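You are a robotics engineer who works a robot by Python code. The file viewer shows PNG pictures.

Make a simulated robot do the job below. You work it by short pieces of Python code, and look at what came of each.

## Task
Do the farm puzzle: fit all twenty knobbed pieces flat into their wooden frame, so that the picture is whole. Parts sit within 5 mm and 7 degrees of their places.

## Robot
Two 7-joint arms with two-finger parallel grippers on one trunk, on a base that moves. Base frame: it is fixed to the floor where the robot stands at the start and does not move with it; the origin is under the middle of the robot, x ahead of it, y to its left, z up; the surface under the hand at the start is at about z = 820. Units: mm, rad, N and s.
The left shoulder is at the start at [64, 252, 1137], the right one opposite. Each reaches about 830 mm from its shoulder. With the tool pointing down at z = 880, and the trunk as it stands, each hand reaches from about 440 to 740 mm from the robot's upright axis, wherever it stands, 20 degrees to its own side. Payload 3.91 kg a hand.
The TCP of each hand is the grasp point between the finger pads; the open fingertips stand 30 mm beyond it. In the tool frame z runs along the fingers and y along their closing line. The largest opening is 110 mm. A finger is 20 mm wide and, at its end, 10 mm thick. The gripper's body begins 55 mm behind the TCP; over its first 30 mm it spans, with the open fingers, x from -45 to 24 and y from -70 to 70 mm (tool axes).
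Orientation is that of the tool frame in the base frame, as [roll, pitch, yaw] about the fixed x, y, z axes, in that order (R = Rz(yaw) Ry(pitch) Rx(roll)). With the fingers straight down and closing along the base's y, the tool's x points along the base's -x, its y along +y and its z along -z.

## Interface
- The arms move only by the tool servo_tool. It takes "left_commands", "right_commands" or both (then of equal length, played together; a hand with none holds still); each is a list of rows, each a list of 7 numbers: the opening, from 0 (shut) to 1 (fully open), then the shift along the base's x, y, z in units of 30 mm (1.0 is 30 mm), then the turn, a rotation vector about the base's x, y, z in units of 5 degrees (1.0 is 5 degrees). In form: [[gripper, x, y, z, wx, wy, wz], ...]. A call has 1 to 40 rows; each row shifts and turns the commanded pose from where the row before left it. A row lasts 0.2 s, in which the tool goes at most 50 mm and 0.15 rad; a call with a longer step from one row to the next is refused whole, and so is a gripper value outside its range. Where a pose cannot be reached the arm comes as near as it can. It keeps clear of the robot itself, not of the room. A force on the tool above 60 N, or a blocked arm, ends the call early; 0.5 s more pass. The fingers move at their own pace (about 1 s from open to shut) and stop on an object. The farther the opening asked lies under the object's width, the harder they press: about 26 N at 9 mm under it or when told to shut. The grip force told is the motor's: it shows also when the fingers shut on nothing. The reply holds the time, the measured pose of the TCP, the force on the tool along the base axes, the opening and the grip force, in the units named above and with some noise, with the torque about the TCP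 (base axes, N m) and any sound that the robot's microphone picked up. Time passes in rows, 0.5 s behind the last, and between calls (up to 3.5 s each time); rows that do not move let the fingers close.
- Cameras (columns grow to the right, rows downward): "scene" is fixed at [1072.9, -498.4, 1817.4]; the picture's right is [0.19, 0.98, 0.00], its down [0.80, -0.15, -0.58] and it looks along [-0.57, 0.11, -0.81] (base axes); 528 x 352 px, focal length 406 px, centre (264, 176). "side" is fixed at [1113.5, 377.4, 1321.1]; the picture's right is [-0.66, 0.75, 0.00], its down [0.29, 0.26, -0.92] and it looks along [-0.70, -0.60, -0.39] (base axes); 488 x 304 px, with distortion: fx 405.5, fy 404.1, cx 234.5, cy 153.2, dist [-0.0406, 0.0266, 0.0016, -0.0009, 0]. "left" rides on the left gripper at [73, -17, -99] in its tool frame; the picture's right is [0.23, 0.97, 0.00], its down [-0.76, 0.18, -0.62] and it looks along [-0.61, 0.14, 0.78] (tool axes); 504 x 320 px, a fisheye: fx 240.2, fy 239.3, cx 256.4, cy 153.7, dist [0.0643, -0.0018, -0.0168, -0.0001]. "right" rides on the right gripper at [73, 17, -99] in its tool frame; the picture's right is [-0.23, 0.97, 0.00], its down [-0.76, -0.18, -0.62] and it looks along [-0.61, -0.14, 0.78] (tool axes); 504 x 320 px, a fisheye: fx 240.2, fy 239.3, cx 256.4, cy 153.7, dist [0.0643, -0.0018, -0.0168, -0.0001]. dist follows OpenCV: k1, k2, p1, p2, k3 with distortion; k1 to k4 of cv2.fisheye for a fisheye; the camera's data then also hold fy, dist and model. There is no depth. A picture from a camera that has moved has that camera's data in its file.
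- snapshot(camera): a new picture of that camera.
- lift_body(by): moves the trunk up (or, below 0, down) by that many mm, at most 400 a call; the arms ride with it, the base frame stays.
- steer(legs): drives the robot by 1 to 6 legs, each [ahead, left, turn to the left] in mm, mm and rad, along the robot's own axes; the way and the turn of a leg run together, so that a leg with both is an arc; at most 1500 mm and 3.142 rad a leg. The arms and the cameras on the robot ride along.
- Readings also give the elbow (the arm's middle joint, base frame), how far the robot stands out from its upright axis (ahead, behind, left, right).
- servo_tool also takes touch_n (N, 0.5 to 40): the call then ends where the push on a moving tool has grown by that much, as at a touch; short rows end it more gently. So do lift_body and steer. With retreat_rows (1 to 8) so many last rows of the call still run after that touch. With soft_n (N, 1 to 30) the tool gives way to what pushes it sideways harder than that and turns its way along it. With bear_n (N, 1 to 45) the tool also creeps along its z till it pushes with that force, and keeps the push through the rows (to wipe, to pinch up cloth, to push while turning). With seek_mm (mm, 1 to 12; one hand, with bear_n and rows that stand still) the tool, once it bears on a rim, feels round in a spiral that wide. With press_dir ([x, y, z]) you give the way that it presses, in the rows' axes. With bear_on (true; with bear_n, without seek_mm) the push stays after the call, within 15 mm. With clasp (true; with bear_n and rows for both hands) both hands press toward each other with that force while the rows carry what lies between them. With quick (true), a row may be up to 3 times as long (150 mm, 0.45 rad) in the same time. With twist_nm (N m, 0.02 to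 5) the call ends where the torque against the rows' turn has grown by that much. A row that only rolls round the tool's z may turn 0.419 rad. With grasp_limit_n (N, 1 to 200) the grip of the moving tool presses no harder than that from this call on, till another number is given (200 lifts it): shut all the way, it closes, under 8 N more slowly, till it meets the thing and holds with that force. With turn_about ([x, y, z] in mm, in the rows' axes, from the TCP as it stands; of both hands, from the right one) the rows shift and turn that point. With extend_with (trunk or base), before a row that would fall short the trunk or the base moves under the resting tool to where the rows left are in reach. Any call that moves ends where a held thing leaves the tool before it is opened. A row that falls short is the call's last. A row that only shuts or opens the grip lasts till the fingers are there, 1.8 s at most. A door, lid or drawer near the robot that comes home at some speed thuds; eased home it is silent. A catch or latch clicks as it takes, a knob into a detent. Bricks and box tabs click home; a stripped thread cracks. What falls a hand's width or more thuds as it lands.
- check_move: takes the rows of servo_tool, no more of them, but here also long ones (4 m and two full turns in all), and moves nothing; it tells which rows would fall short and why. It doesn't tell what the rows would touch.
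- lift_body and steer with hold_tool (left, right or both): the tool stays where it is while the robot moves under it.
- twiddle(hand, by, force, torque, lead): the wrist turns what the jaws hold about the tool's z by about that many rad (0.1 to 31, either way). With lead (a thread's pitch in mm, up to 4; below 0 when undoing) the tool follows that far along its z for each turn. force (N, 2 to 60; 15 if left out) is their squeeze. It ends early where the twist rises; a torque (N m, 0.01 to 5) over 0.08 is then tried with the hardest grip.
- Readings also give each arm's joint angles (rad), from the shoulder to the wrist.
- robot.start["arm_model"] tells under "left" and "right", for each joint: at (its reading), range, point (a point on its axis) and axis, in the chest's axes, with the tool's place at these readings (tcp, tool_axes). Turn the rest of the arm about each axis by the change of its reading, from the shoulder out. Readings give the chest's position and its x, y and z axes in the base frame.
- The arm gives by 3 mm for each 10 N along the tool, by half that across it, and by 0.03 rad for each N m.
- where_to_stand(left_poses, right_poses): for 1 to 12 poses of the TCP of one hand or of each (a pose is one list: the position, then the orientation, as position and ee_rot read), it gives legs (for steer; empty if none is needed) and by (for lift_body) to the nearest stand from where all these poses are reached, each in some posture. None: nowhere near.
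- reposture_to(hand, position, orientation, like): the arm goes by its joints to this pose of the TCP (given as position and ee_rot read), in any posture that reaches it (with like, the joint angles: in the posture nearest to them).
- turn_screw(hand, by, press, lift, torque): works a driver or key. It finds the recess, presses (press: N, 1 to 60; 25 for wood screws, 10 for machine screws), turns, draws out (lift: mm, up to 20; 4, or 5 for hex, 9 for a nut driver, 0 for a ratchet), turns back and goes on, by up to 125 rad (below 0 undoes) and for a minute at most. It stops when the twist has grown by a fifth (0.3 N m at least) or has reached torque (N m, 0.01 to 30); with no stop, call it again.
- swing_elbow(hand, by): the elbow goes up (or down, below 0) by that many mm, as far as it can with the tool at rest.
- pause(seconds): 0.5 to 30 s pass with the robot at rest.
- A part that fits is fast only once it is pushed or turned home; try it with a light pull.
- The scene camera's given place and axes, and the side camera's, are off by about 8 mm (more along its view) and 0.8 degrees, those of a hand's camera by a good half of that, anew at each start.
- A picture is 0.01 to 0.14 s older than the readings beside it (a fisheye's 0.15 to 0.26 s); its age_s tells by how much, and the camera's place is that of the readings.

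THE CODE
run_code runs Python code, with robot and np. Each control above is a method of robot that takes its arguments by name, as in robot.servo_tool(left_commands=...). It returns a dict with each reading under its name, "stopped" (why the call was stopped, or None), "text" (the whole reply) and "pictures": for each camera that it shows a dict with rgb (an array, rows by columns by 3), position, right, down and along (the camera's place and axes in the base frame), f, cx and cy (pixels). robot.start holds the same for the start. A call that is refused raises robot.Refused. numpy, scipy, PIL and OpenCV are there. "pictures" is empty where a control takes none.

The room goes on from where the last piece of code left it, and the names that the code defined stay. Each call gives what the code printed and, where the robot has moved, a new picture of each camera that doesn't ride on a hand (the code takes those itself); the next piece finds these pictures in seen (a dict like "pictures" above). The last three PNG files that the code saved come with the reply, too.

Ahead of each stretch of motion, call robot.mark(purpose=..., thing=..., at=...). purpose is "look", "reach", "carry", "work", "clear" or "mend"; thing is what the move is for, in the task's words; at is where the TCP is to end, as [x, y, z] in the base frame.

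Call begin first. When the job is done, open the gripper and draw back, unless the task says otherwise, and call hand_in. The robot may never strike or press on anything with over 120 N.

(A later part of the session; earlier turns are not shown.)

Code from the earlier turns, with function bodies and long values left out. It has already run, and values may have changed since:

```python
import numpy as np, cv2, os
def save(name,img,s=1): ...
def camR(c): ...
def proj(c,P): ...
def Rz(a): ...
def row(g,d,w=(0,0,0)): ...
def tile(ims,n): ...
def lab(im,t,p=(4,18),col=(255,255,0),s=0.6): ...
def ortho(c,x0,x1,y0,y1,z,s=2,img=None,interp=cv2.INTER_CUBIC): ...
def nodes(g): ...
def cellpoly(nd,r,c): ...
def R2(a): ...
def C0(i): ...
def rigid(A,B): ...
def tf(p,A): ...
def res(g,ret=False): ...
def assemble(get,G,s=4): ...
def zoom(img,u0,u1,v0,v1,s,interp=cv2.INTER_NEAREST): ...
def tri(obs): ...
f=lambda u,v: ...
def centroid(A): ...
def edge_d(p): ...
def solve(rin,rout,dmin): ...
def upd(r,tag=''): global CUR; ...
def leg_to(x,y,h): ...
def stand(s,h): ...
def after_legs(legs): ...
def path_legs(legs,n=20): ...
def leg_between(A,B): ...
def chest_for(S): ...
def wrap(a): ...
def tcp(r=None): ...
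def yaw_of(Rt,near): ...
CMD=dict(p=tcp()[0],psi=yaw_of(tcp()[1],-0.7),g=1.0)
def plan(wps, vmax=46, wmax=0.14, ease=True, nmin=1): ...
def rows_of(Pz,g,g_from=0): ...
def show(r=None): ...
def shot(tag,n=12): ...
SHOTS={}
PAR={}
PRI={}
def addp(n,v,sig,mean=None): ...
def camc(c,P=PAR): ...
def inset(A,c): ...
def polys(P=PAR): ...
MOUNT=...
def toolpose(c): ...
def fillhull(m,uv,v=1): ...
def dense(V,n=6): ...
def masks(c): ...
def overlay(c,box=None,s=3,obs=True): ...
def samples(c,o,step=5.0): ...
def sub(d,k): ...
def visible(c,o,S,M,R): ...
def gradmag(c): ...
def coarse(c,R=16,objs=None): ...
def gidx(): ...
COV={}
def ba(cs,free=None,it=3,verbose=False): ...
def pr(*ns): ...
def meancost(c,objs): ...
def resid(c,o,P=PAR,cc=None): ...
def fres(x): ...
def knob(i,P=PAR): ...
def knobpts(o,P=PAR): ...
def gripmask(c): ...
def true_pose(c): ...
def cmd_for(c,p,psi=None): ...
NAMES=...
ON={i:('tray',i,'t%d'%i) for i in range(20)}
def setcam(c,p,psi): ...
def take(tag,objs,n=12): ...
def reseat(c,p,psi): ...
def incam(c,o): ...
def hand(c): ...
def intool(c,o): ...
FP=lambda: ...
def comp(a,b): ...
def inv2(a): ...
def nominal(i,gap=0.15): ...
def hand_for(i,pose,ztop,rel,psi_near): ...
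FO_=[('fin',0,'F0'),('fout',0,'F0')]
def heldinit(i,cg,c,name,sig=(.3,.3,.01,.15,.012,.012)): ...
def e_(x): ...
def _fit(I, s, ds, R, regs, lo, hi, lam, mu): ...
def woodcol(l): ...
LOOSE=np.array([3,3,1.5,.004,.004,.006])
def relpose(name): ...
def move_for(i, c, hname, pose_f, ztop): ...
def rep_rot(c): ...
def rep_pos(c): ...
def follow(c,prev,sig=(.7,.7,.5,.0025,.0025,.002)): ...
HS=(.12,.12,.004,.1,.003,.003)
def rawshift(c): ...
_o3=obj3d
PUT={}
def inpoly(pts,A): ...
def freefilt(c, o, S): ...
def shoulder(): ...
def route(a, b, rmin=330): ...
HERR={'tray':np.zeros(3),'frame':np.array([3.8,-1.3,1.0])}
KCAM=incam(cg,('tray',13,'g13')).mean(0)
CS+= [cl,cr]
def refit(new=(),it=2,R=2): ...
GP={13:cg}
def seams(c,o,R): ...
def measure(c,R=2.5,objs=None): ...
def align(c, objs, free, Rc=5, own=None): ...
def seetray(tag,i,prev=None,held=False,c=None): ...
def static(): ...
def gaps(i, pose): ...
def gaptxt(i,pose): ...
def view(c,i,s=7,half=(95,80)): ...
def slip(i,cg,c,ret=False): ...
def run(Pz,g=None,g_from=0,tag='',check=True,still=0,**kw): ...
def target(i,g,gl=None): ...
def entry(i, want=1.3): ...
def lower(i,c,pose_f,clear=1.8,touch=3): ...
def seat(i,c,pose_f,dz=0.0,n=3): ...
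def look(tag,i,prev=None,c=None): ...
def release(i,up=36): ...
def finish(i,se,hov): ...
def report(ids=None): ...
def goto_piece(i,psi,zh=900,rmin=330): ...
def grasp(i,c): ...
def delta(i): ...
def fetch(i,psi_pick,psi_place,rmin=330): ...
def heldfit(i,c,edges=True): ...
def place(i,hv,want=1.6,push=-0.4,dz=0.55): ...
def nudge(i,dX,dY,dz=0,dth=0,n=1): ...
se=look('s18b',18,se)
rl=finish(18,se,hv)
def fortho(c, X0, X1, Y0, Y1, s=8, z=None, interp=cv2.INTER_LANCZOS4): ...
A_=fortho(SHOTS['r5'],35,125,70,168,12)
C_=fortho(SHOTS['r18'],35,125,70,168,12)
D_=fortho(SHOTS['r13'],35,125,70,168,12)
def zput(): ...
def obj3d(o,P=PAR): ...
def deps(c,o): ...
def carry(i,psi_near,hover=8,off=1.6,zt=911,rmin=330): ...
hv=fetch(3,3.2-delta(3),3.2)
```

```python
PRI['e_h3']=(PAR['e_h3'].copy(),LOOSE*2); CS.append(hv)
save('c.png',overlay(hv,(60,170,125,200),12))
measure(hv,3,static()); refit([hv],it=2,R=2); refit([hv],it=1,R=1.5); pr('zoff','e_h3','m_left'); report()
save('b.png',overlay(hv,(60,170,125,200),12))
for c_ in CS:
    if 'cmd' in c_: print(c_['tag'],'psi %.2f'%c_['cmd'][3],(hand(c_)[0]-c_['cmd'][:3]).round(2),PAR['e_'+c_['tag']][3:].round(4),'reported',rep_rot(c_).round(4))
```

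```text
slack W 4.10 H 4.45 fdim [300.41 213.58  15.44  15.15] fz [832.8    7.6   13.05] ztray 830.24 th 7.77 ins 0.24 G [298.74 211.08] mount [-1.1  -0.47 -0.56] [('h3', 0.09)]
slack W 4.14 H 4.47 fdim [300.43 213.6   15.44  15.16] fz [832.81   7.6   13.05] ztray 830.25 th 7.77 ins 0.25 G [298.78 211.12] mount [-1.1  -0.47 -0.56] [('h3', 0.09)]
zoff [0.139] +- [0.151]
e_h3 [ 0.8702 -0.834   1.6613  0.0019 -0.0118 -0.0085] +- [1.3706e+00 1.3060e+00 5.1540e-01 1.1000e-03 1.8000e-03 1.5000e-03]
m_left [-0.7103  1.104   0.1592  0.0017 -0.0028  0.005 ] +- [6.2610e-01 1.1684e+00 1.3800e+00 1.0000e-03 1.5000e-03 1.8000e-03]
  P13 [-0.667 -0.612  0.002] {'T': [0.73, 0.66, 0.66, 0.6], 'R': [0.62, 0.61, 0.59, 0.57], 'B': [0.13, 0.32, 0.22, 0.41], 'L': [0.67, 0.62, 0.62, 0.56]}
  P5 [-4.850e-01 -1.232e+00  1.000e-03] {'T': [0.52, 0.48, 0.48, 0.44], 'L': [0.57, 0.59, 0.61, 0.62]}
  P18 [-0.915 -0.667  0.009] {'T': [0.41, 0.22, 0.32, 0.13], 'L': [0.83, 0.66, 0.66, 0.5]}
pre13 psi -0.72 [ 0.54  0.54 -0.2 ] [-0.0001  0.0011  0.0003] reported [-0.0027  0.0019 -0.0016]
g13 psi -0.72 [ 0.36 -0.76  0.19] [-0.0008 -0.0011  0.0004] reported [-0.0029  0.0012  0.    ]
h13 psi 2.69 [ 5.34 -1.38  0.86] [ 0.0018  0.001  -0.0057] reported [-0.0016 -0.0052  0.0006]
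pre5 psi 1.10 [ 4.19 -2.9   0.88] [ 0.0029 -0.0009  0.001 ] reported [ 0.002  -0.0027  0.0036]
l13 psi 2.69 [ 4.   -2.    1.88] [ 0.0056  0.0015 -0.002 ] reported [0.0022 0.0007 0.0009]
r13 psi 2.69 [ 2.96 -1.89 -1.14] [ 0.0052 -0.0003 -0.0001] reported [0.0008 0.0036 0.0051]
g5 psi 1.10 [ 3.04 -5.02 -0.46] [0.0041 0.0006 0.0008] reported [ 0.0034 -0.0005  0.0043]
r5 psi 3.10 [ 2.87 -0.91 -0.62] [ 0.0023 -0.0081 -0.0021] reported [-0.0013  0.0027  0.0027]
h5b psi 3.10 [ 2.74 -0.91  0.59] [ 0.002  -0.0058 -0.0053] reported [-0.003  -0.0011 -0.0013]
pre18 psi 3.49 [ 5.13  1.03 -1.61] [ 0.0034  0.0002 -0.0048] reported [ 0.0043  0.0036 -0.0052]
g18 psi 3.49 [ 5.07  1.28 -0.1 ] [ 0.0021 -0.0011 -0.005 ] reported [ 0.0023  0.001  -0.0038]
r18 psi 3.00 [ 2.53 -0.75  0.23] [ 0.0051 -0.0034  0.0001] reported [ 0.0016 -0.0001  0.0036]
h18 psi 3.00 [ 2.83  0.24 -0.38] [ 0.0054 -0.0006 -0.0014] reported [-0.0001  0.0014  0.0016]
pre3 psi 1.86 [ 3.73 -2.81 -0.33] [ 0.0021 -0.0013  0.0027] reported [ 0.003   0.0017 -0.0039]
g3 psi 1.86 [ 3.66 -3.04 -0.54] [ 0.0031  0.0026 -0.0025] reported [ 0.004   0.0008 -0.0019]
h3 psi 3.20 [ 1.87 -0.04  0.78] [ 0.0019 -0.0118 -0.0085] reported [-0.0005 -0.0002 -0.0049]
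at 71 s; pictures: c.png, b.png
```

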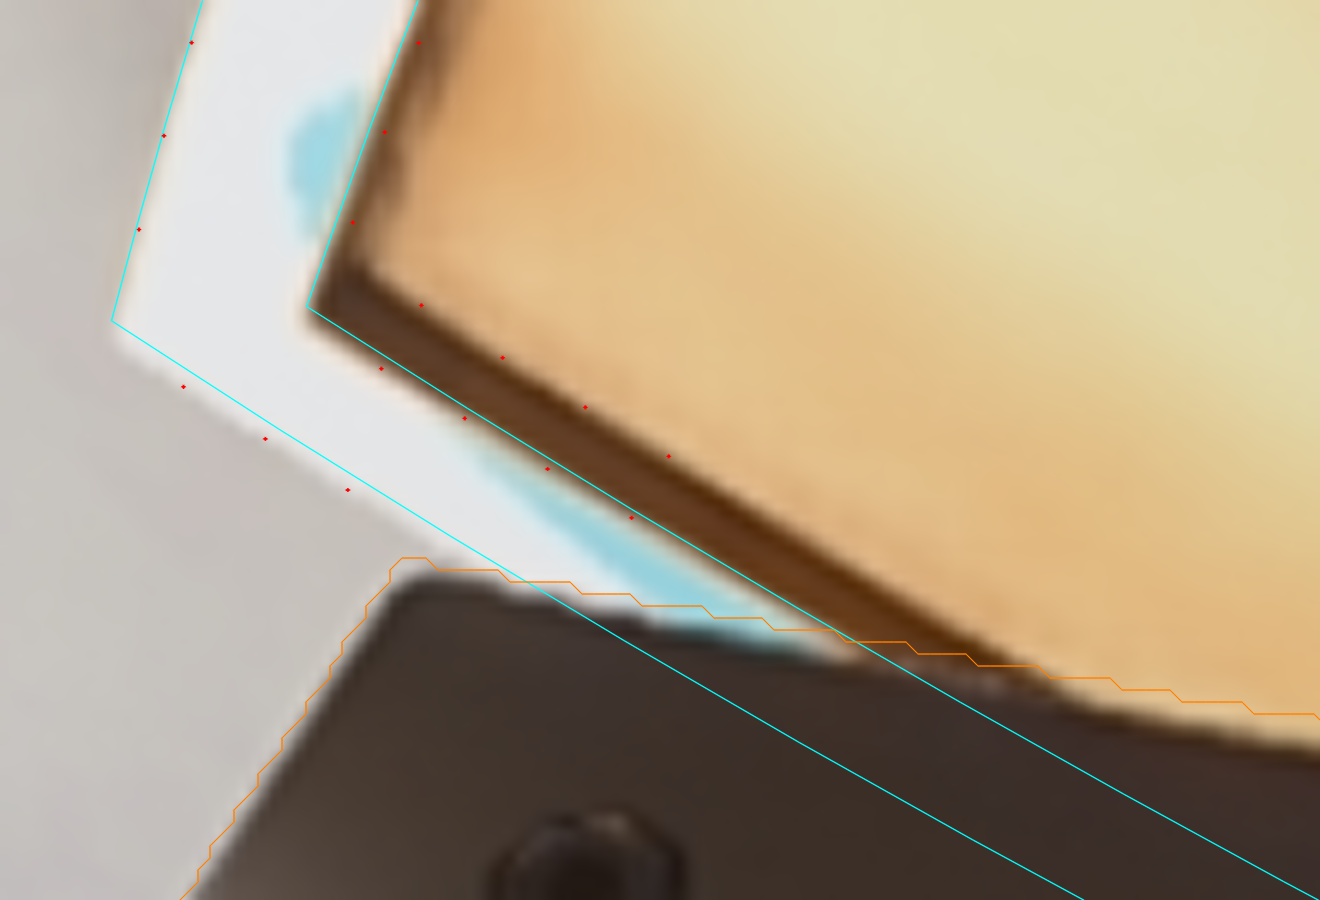

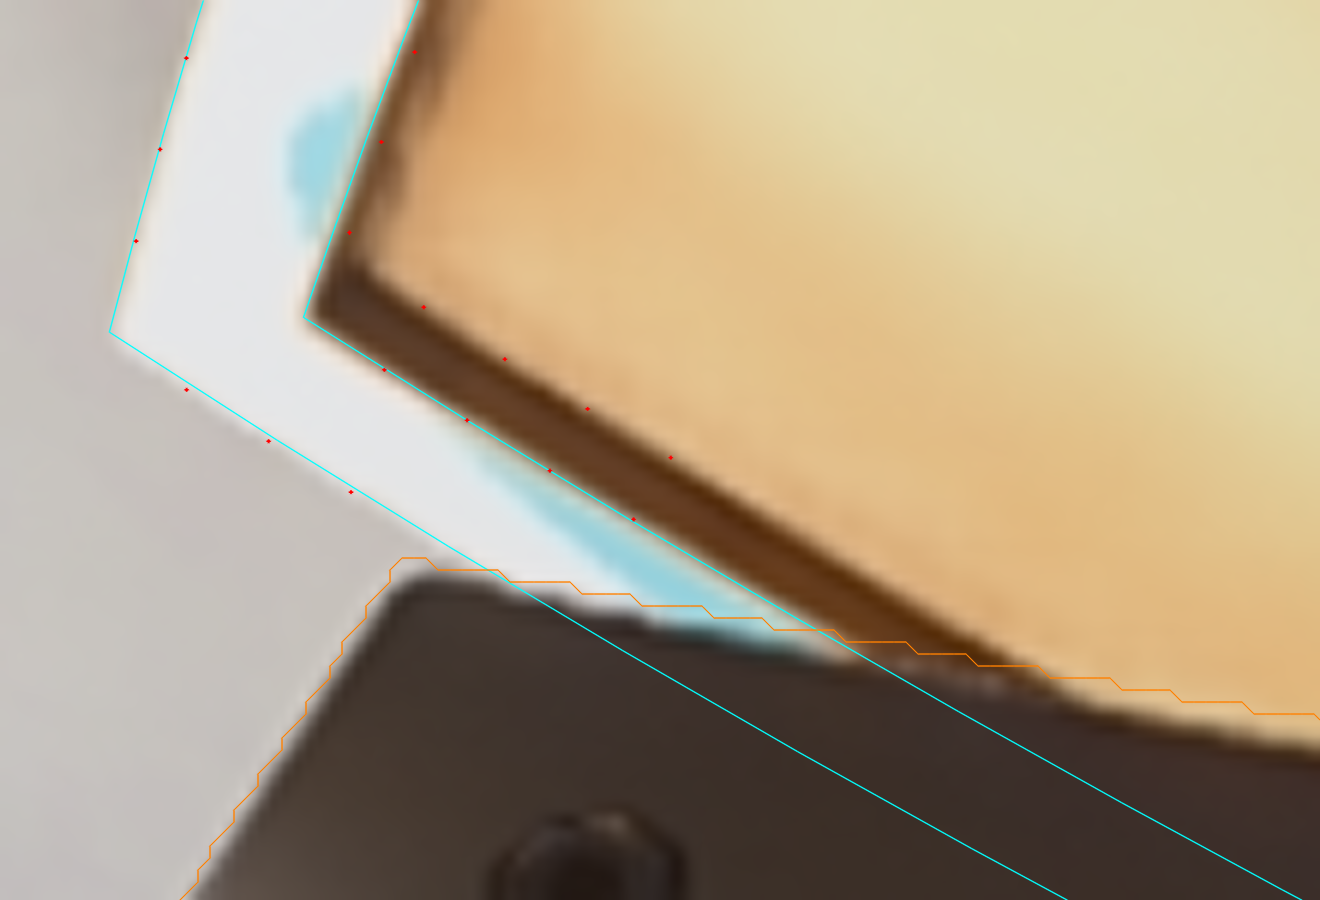

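```python
for k in('L0','L2'):
    c_=SHOTS[k]; c_['objs']=[o for o in c_['objs'] if o[0]=='tray']; c_['ob']={o:d for o,d in c_['ob'].items() if o[0]=='tray'}
def loosen(c):
    n='e_'+c['tag']; PRI[n]=(np.r_[PAR[n][:3],rep_rot(c)[:2],PAR[n][5]],np.array([6,6,3,.0022,.0022,.012]))
for c_ in CS:
    if 'cmd' in c_: loosen(c_)
PRI['fdim']=(np.array([301,214,15.3,15.3]),np.array([5,5,1.5,1.5])); PRI['F0']=(PAR['F0'].copy(),np.array([3,3,.01]))
refit([],it=3); pr('zoff','m_left','fdim','ins')
for c_ in CS:
    if 'cmd' in c_:
        if c_['objs'][0][0]=='fin':
            c_['filt']=freefilt
            if c_['objs'][-1][0]=='held': i_=c_['objs'][-1][1]; heldinit(i_,GP[i_],c_,c_['objs'][-1][2],HS)
        measure(c_,1.5,[o for o in c_['objs'] if o[0]!='held'])
refit([],it=3); pr('zoff','m_left','fdim','ins'); report()
for c_ in CS:
    if 'cmd' in c_: print(c_['tag'],(hand(c_)[0]-c_['cmd'][:3]).round(2),(PAR['e_'+c_['tag']][3:]-rep_rot(c_)).round(4),round(float(np.median(np.abs(np.concatenate([resid(c_,o) for o in c_['ob']])))),2))
def sideres(c):
    out=[]
    for o in FO_:
        if o in c['ob']:
            d=c['ob'][o]; r=resid(c,o)
            for e in range(4):
                for f_ in (0,.5,1):
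                    k=(d['E']==e)&(d['f']==f_)
                    if k.sum()>2: out.append('%s%d/%.1f:%.2f(%d)'%(o[0],e,f_,np.median(r[k]),k.sum()))
    print(c['tag'],' '.join(out))
for k in('h13','r13','r5','r18','h3'): sideres(SHOTS[k])
```

```text
slack W 5.07 H 5.41 fdim [301.83 214.9   15.44  15.14] fz [832.79   7.62  13.79] ztray 829.54 th 7.78 ins 0.37 G [300.5  212.48] mount [-0.85 -0.77 -0.62] []
zoff [0.062] +- [0.157]
m_left [-0.9399  0.8954 -0.0836  0.0032 -0.0035  0.006 ] +- [1.1304e+00 1.3918e+00 1.5065e+00 7.0000e-04 2.1000e-03 2.6000e-03]
fdim [301.835 214.901  15.444  15.143] +- [0.822 0.594 0.057 0.052]
ins [0.374] +- [0.058]
slack W 5.21 H 5.47 fdim [301.85 214.93  15.43  15.16] fz [832.74   7.6   13.91] ztray 829.55 th 7.78 ins 0.39 G [300.55 212.58] mount [-0.87 -0.77 -0.62] []
zoff [0.081] +- [0.165]
m_left [-0.9524  0.9133 -0.0695  0.0034 -0.0034  0.0061] +- [1.1304e+00 1.3918e+00 1.5065e+00 7.0000e-04 2.1000e-03 2.6000e-03]
fdim [301.851 214.927  15.433  15.161] +- [0.821 0.594 0.057 0.053]
ins [0.391] +- [0.058]
  P13 [-0.635 -0.604  0.001] {'T': [0.68, 0.63, 0.63, 0.59], 'R': [0.64, 0.65, 0.64, 0.65], 'B': [0.14, 0.35, 0.29, 0.5], 'L': [0.65, 0.61, 0.61, 0.57]}
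  P5 [-0.494 -1.257  0.002] {'T': [0.53, 0.49, 0.49, 0.45], 'L': [0.65, 0.64, 0.65, 0.64]}
  P18 [-0.916 -0.717  0.009] {'T': [0.5, 0.29, 0.35, 0.14], 'L': [0.88, 0.71, 0.71, 0.54]}
pre13 [ 2.66  0.02 -0.59] [ 0.0017 -0.0012  0.002 ] 0.13
g13 [ 2.41 -1.25 -0.24] [ 0.001  -0.0031  0.0004] 0.18
h13 [ 5.11 -1.71  1.81] [ 0.0016  0.003  -0.0063] 0.1
pre5 [ 4.93 -3.33  0.57] [ 0.0013  0.0014 -0.0023] 0.12
l13 [ 3.86 -2.04  2.08] [ 0.0004  0.0004 -0.0024] 0.11
r13 [ 2.87 -1.82 -1.21] [ 0.0016 -0.0014 -0.0046] 0.09
g5 [ 3.77 -5.48 -0.85] [ 0.0012  0.0006 -0.0032] 0.15
r5 [ 3.21 -1.12 -0.54] [ 0.0019 -0.0028 -0.0042] 0.08
h5b [ 2.8  -1.11  0.85] [ 0.0022 -0.0007 -0.0035] 0.1
pre18 [ 6.63 -0.17 -2.12] [-0.0016 -0.0015  0.0004] 0.08
g18 [ 6.55  0.07 -0.62] [-0.0008 -0.0004 -0.0013] 0.07
r18 [ 2.57 -0.86  0.25] [ 0.0014  0.0002 -0.0036] 0.08
h18 [ 2.76  0.16 -0.51] [ 0.0025 -0.0001 -0.0031] 0.09
pre3 [ 4.64 -2.96 -0.62] [ 0.0002 -0.0019  0.0068] 0.07
g3 [ 4.51 -3.23 -0.94] [ 0.0003  0.002  -0.0006] 0.1
h3 [ 2.1  -0.38  1.12] [ 0.0016 -0.0028 -0.0033] 0.06
h13 fin1/0.0:-0.11(12) fin1/1.0:0.01(12) fin2/0.0:0.01(21) fout0/0.0:0.01(28) fout0/0.5:-0.00(11) fout0/1.0:-0.05(28) fout1/0.0:-0.13(12) fout3/0.0:0.04(17)
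r13 fin1/0.0:-0.13(12) fin1/1.0:0.02(12) fin2/0.0:0.01(23) fout0/0.5:-0.00(38) fout1/0.0:-0.12(13) fout3/0.0:-0.13(14)
r5 fin1/0.0:-0.28(4) fin1/1.0:0.04(4) fin2/0.0:-0.01(17) fin3/0.5:0.02(12) fout0/0.5:-0.05(34) fout1/0.0:-0.24(5) fout3/0.0:0.02(22)
r18 fin1/0.0:-0.15(9) fin1/1.0:-0.06(9) fin2/0.5:0.06(13) fin3/0.0:0.08(10) fout0/0.0:0.03(26) fout1/0.0:-0.13(10) fout3/0.0:-0.06(24)
h3 fin0/0.0:-0.07(4) fin0/1.0:0.11(4) fin1/0.0:-0.27(6) fin1/1.0:0.04(6) fin2/0.5:-0.06(18) fin3/0.5:0.01(14) fout0/0.0:-0.03(24) fout1/0.0:-0.25(7) fout2/0.0:-0.40(3) fout3/0.0:0.05(20)
at 71 s; pictures: none, as the robot has not moved
```

```python
def look(tag,i,prev=None,c=None):
    cg=GP[i] if i is not None else None; S=static(); c=c or take(tag,S,16); c['filt']=freefilt; n='e_'+tag; c['ob']={}
    w=np.r_[rep_rot(c)[:2]+[0.0015,-0.001],rep_rot(c)[2]-0.003]; he=HERR['frame'] if prev is None else hand(prev)[0]-prev['cmd'][:3]
    PAR[n]=np.r_[he+np.cross(w,c['position']-c['cmd'][:3]),w]; PRI[n]=(PAR[n].copy(),np.array([3,3,1.5,.0025,.0025,.005]))
    def hi():
        if i is not None: c['objs']=S+[heldinit(i,cg,c,tag,HS)]
    hi(); sh=align(c,S,None,7 if prev is None else 2.5)
    for R in (3,2,1.5,1.5): hi(); measure(c,R,S); ba([c],[n])
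    hi(); r=np.concatenate([resid(c,o) for o in c['ob']])
    print(tag,'shift',np.array(sh),'n',len(r),'mad %.2f'%np.median(np.abs(r)),'hand err',(hand(c)[0]-c['cmd'][:3]).round(2),(PAR[n][3:]-rep_rot(c)).round(4),'sd',COV[n][:3].round(2))
    if i is not None:
        heldfit(i,c,edges=PAR[tag][3]-zput()>11); print('   rel',(relpose(tag)-nominal(i,0)).round(3),'above floor %.2f'%(PAR[tag][3]-zput()),'tilt',PAR[tag][4:].round(4),'gaps',gaptxt(i,relpose(tag)))
    return c
def finish(i,se,hov):
    addp('p%d'%i,relpose(se['tag']),[.35,.35,.005]); PUT[i]=('put',i,'p%d'%i); release(i)
    c=look('r%d'%i,None,se); n='e_r%d'%i
    for R in (1.5,1.5): measure(c,R); ba([c],[n,'p%d'%i])
    for c_ in (c,hov):
        loosen(c_)
        if not any(c_ is x for x in CS): CS.append(c_)
    refit([c],it=1,R=1.5); report(); return c
def grasp(i,c):
    cc=camc(c); k=obj3d(('tray',i,'t%d'%i))[0].mean(0); d=k-(cc['position']+KCAM@camR(cc)); tgt=c['cmd']+np.r_[d,0]; print('correction',d.round(2))
    assert -45<d[2]<-28 and np.abs(d[:2]).max()<12
    via=tgt.copy(); via[2]+=17
    Pz=plan([via,tgt],vmax=20); rows=rows_of(Pz,26/110)+[row(26/110,(0,0,0)),row(0,(0,0,0))]
    robot.mark(purpose='reach',thing=NAMES[i]+' piece, by its knob',at=[float(x) for x in tgt[:3]])
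    r=upd(robot.servo_tool(left_commands=rows),'grasp%d'%i); CMD.update(p=tgt[:3].copy(),psi=float(tgt[3]),g=0.0); show()
    assert not r['stopped'],r['text']
    assert 10.5<r['left_opening']<13
    addp('g%d'%i,PAR['t%d'%i],[2,2,.05]); cg=seetray('g%d'%i,i,c,True); loosen(cg); loosen(c); ON.pop(i); GP[i]=cg
    refit([c,cg],it=1,R=1.5)
    print('moved',(PAR['g%d'%i]-PAR['t%d'%i]).round(3),'knob off',((incam(cg,('tray',i,'g%d'%i)).mean(0)-KCAM)@MOUNT['left'][1]).round(2)); return cg
print('KCAM now',incam(GP[13],('tray',13,'g13')).mean(0),KCAM)
hv=look('h3',3,None,hv); se=place(3,hv,1.7,-0.55,0.5)
```

```text
KCAM now [  1.10069783 -23.3140356  151.09746377] [  1.21842494 -23.48513005 150.78457525]
h3 shift [1. 0.] n 230 mad 0.06 hand err [ 2.09 -0.39  1.12] [ 0.0017 -0.0031 -0.0033] sd [0.13 0.09 0.08]
   held: texture [ 0.23 -0.12] rot 0.0012 corr 0.91 (edges would give [-0.331 -0.045 -0.   ] n 41 mad 0.14)
   rel [-2.491 -2.389 -0.008] above floor 16.55 tilt [ 0.0029 -0.0082] gaps {'T': [1.95, 2.28, 1.88, 2.22], 'L': [1.34, 1.73, 0.83, 1.23]}
   entry gaps {'T': [1.82, 2.02, 1.48, 1.68], 'L': [1.93, 2.23, 1.42, 1.72]}
tcp [610.2  13.5 867. ] psi 3.2026 tilt [-0.      0.0006] | cmd [610.12  13.11 867.15] 3.2014 F [0.4, -0.2, -1.1] open 11.7 25.8 q [ 1.68  1.89 -1.6   1.45 -1.4   1.22  0.3 ]
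l3 shift [ 0.5 -0.5] n 213 mad 0.08 hand err [ 2.39 -0.67  0.1 ] [ 0.0006 -0.0029 -0.0036] sd [0.13 0.09 0.07]
   held: texture [ 0.14 -0.  ] rot -0.0005 corr 0.93 
   rel [-1.84  -2.979  0.   ] above floor 1.18 tilt [ 0.0026 -0.0081] gaps {'T': [1.71, 1.76, 1.23, 1.28], 'L': [2.1, 2.3, 1.54, 1.74]}
   seat step [1.668594   2.83713251] [-0.6805  0.0052]
tcp [612.2  15.  868.5] psi 3.2046 tilt [-0.002  -0.0007] | cmd [612.85  14.95 866.47] 3.2066 F [-1.6, -1.4, 0.1] open 11.7 25.9 q [ 1.68  1.88 -1.6   1.43 -1.4   1.22  0.29]
   force in frame axes [-1.  -1.5] 0.16 torque [-0.08, 0.09, 0.05]
s3 shift [-0.5  0. ] n 212 mad 0.08 hand err [ 1.76 -1.06  0.78] [ 0.0009 -0.0041 -0.0045] sd [0.13 0.09 0.07]
   held: texture [ 0.21 -0.1 ] rot 0.0013 corr 0.92 
   rel [-0.524 -0.907  0.002] above floor 1.18 tilt [ 0.0014 -0.0056] gaps {'T': [-0.05, -0.06, 0.06, 0.05], 'L': [0.03, 0.19, 0.28, 0.44]}
at 74 s; pictures: scene, side, a.png, b.png
```

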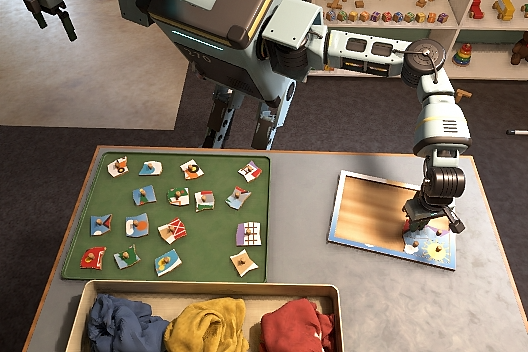

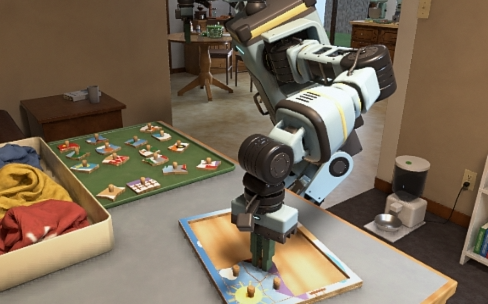

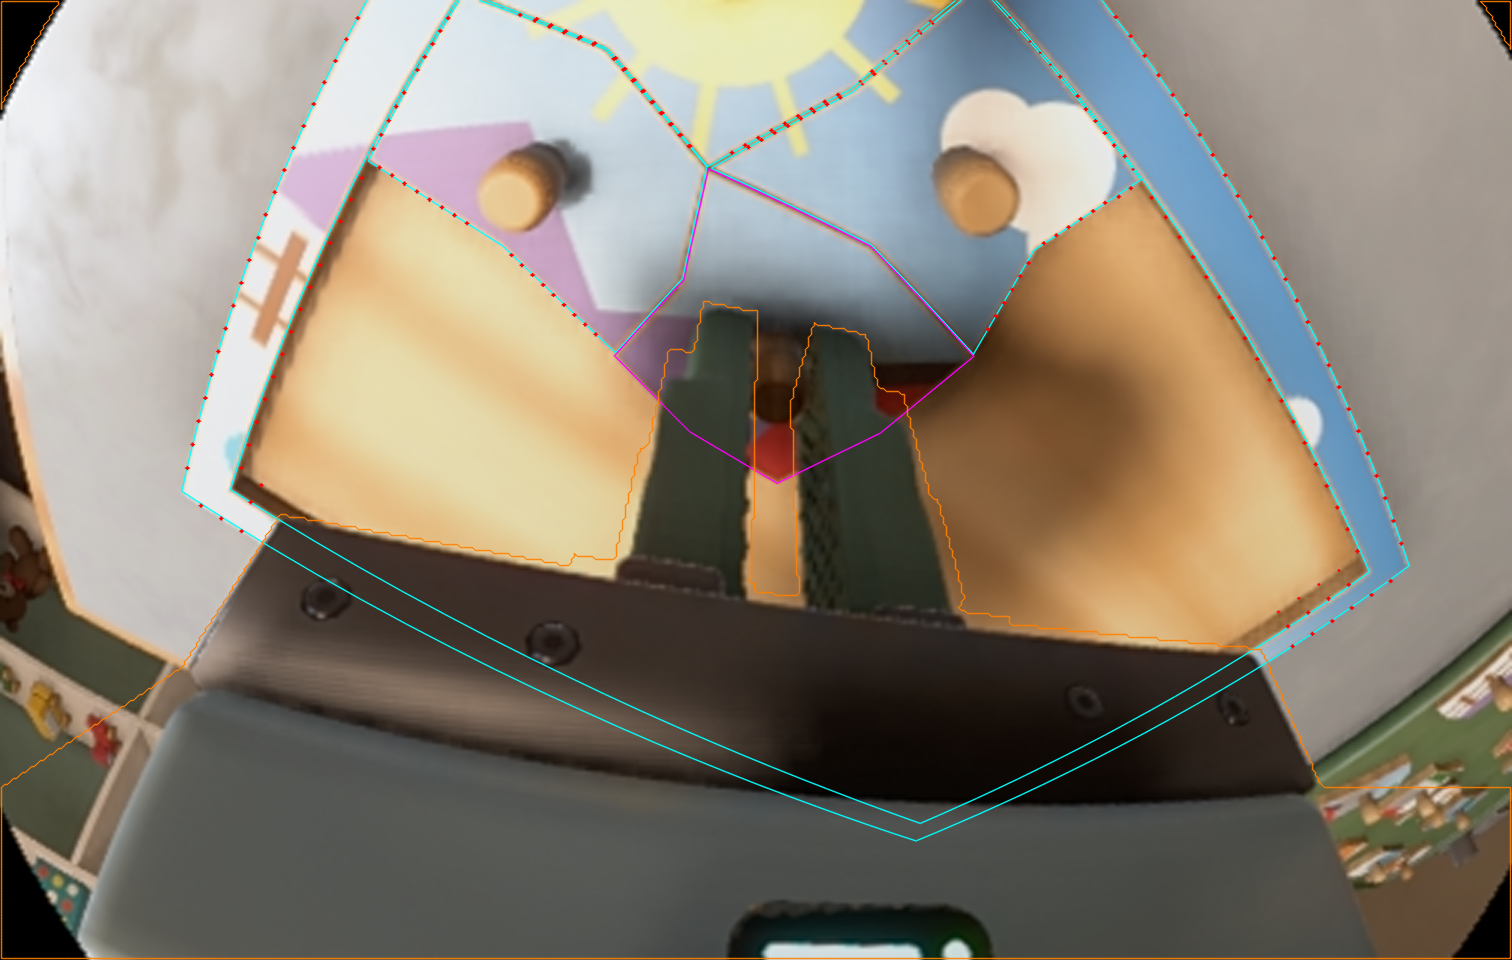

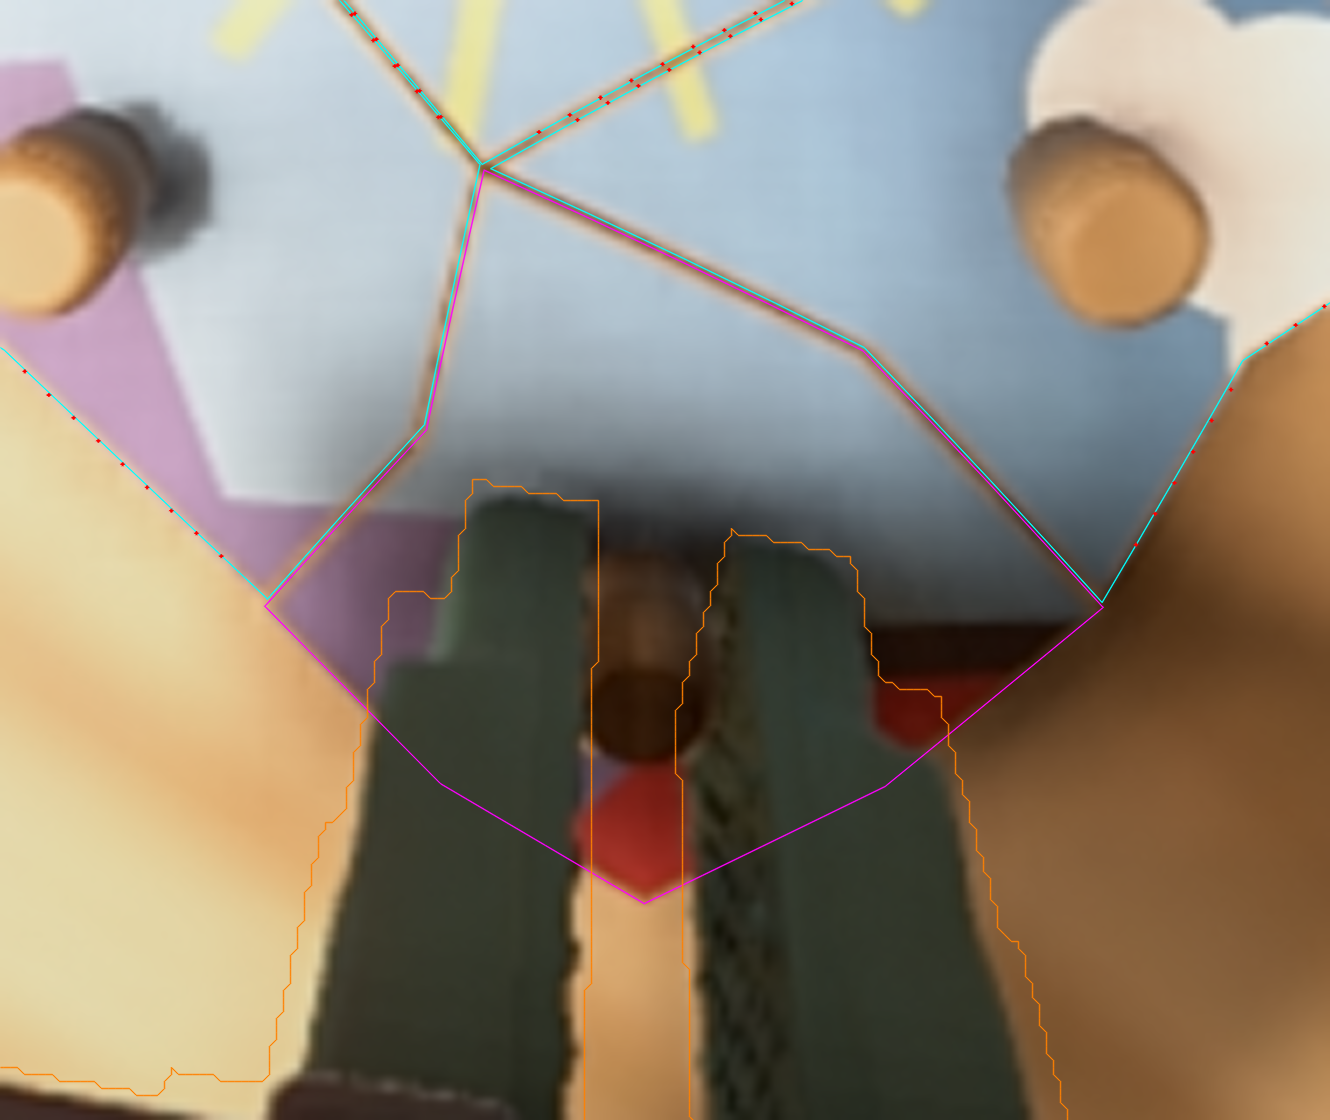

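```python
def release(i,down=0.0,up=36,push=(0,0)):
    now=np.r_[CMD['p'],CMD['psi']]; g=27/110; rows=[]
    if down>0.3:
        d=np.r_[R2(FP()[2])@push,-down]; rows+=[row(0,d),row(0,(0,0,0))]; now[:3]+=d; CMD['p']=now[:3].copy()
        robot.mark(purpose='work',thing=NAMES[i]+' piece, pressed flat and let go',at=[float(v) for v in now[:3]])
        r=upd(robot.servo_tool(left_commands=rows),'press%d'%i); F=np.array(r['left_ft_force']); print('   pressed: force',(R2(-FP()[2])@F[:2]).round(1),F[2]); rows=[]; assert not r['stopped']
    top=now+[0,0,up,0]; CMD['g']=g; Pz=plan([top],vmax=22); rows+=[row(g,(0,0,0))]+rows_of(np.vstack([Pz,Pz[-1],Pz[-1]]),g)
    robot.mark(purpose='clear',thing=NAMES[i]+' piece, let go',at=[float(v) for v in top[:3]])
    r=upd(robot.servo_tool(left_commands=rows),'release%d'%i); CMD.update(p=top[:3].copy())
    if r['stopped']: print('STOPPED',r['text'])
def finish(i,se,hov,push=(0.3,0.3)):
    addp('p%d'%i,relpose(se['tag']),[.35,.35,.005]); PUT[i]=('put',i,'p%d'%i); h=PAR[se['tag']][3]-zput(); release(i,min(h,1.6) if h>0.8 else 0,push=push)
    c=look('r%d'%i,None,se); n='e_r%d'%i
    for R in (1.5,1.5): measure(c,R); ba([c],[n,'p%d'%i])
    for c_ in (c,hov):
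        loosen(c_)
        if not any(c_ is x for x in CS): CS.append(c_)
    refit([c],it=1,R=1.5); report(); return c
rl=finish(3,se,hv); save('d.png',overlay(rl))
print(delta(14)); HERR['tray']=np.array([5.5,-1.0,-1]); hv=fetch(14,3.3-delta(14),3.3)
```

```text
pressed: force [-1.1 -2.8] 0.7
r3 shift [-0.5  0. ] n 277 mad 0.13 hand err [ 1.1  -0.75  0.72] [ 0.0009 -0.0035 -0.0033] sd [0.14 0.09 0.1 ]
slack W 5.52 H 5.84 fdim [302.06 215.22  15.43  15.19] fz [832.67   7.59  13.79] ztray 829.61 th 7.77 ins 0.43 G [300.88 212.85] mount [-0.87 -0.81 -0.63] [('r3', 0.07)]
  P5 [-0.476 -1.278  0.002] {'T': [0.52, 0.47, 0.47, 0.43], 'B': [0.34, 0.46, 0.32, 0.44], 'L': [0.69, 0.67, 0.67, 0.66]}
  P18 [-0.934 -0.709  0.007] {'T': [0.49, 0.33, 0.38, 0.22], 'R': [0.24, 0.2, 0.3, 0.26], 'L': [0.84, 0.71, 0.71, 0.57]}
  P3 [-0.9   -1.     0.005] {'T': [0.44, 0.32, 0.46, 0.33], 'L': [0.26, 0.3, 0.2, 0.24]}
1.2801462425386028
12 rows to [ 539.74 -435.41  901.      2.02]
tcp [ 539.4 -434.2  902. ] psi 2.0176 tilt [0.0019 0.002 ] | cmd [ 539.74 -435.41  901.  ] 2.0199 F [-0.7, 0.5, -0.2] open 31.6 0.1 q [ 1.77  1.11 -1.37  1.87 -1.7   1.57  0.34]
pre14 shift (np.float64(-2.0), np.float64(-2.5)) n 216 mad 0.11 own n 47 mad 0.07 hand err [ 3.95 -3.41  0.95] [ 0.0051 -0.0004 -0.0038]
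correction [  2.01   1.52 -39.24]
tcp [ 541.4 -433.   864.1] psi 2.0186 tilt [0.0029 0.0069] | cmd [ 541.75 -433.9   861.76] 2.0199 F [0.4, 0.5, 0.2] open 11.6 25.7 q [ 1.7   1.1  -1.39  1.84 -1.75  1.5   0.32]
g14 shift (np.float64(1.0), np.float64(0.5)) n 182 mad 0.14 own n 50 mad 0.10 hand err [ 5.11 -2.74  0.72] [ 0.0003 -0.003  -0.0027]
slack W 5.55 H 5.85 fdim [302.04 215.17  15.42  15.17] fz [832.7    7.58  13.79] ztray 829.66 th 7.73 ins 0.43 G [300.77 212.74] mount [-0.76 -0.84 -0.63] [('pre14', 0.08), ('g14', 0.11)]
moved [ 1.075  0.538 -0.003] knob off [-0.07  0.17 -0.25]
   entry gaps {'T': [1.56, 1.74, 1.57, 1.75], 'L': [1.66, 1.62, 1.62, 1.58]}
18 rows to [589.06  88.19 880.14   3.3 ]
tcp [590.6  88.4 881.4] psi 3.2996 tilt [-0.0037  0.0041] | cmd [589.06  88.19 880.14] 3.3044 F [-0.4, 0.1, -0.9] open 11.6 26.2 q [ 1.72  1.97 -1.65  1.33 -1.35  1.24  0.19]
h14 shift [ 1.5 -1. ] n 278 mad 0.12 hand err [ 1.95 -0.95  1.17] [ 0.0018 -0.0025 -0.0023] sd [0.15 0.07 0.09]
   held: texture [0.11 0.21] rot -0.0065 corr 0.94 (edges would give [-0.225 -0.039  0.004] n 49 mad 0.20)
   rel [-1.662 -1.838 -0.004] above floor 15.46 tilt [ 0.002  -0.0003] gaps {'T': [0.4, 0.77, 0.52, 0.89], 'L': [1.69, 1.84, 1.84, 1.99]}
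at 85 s; pictures: scene, side, c.png, a.png, b.png
```

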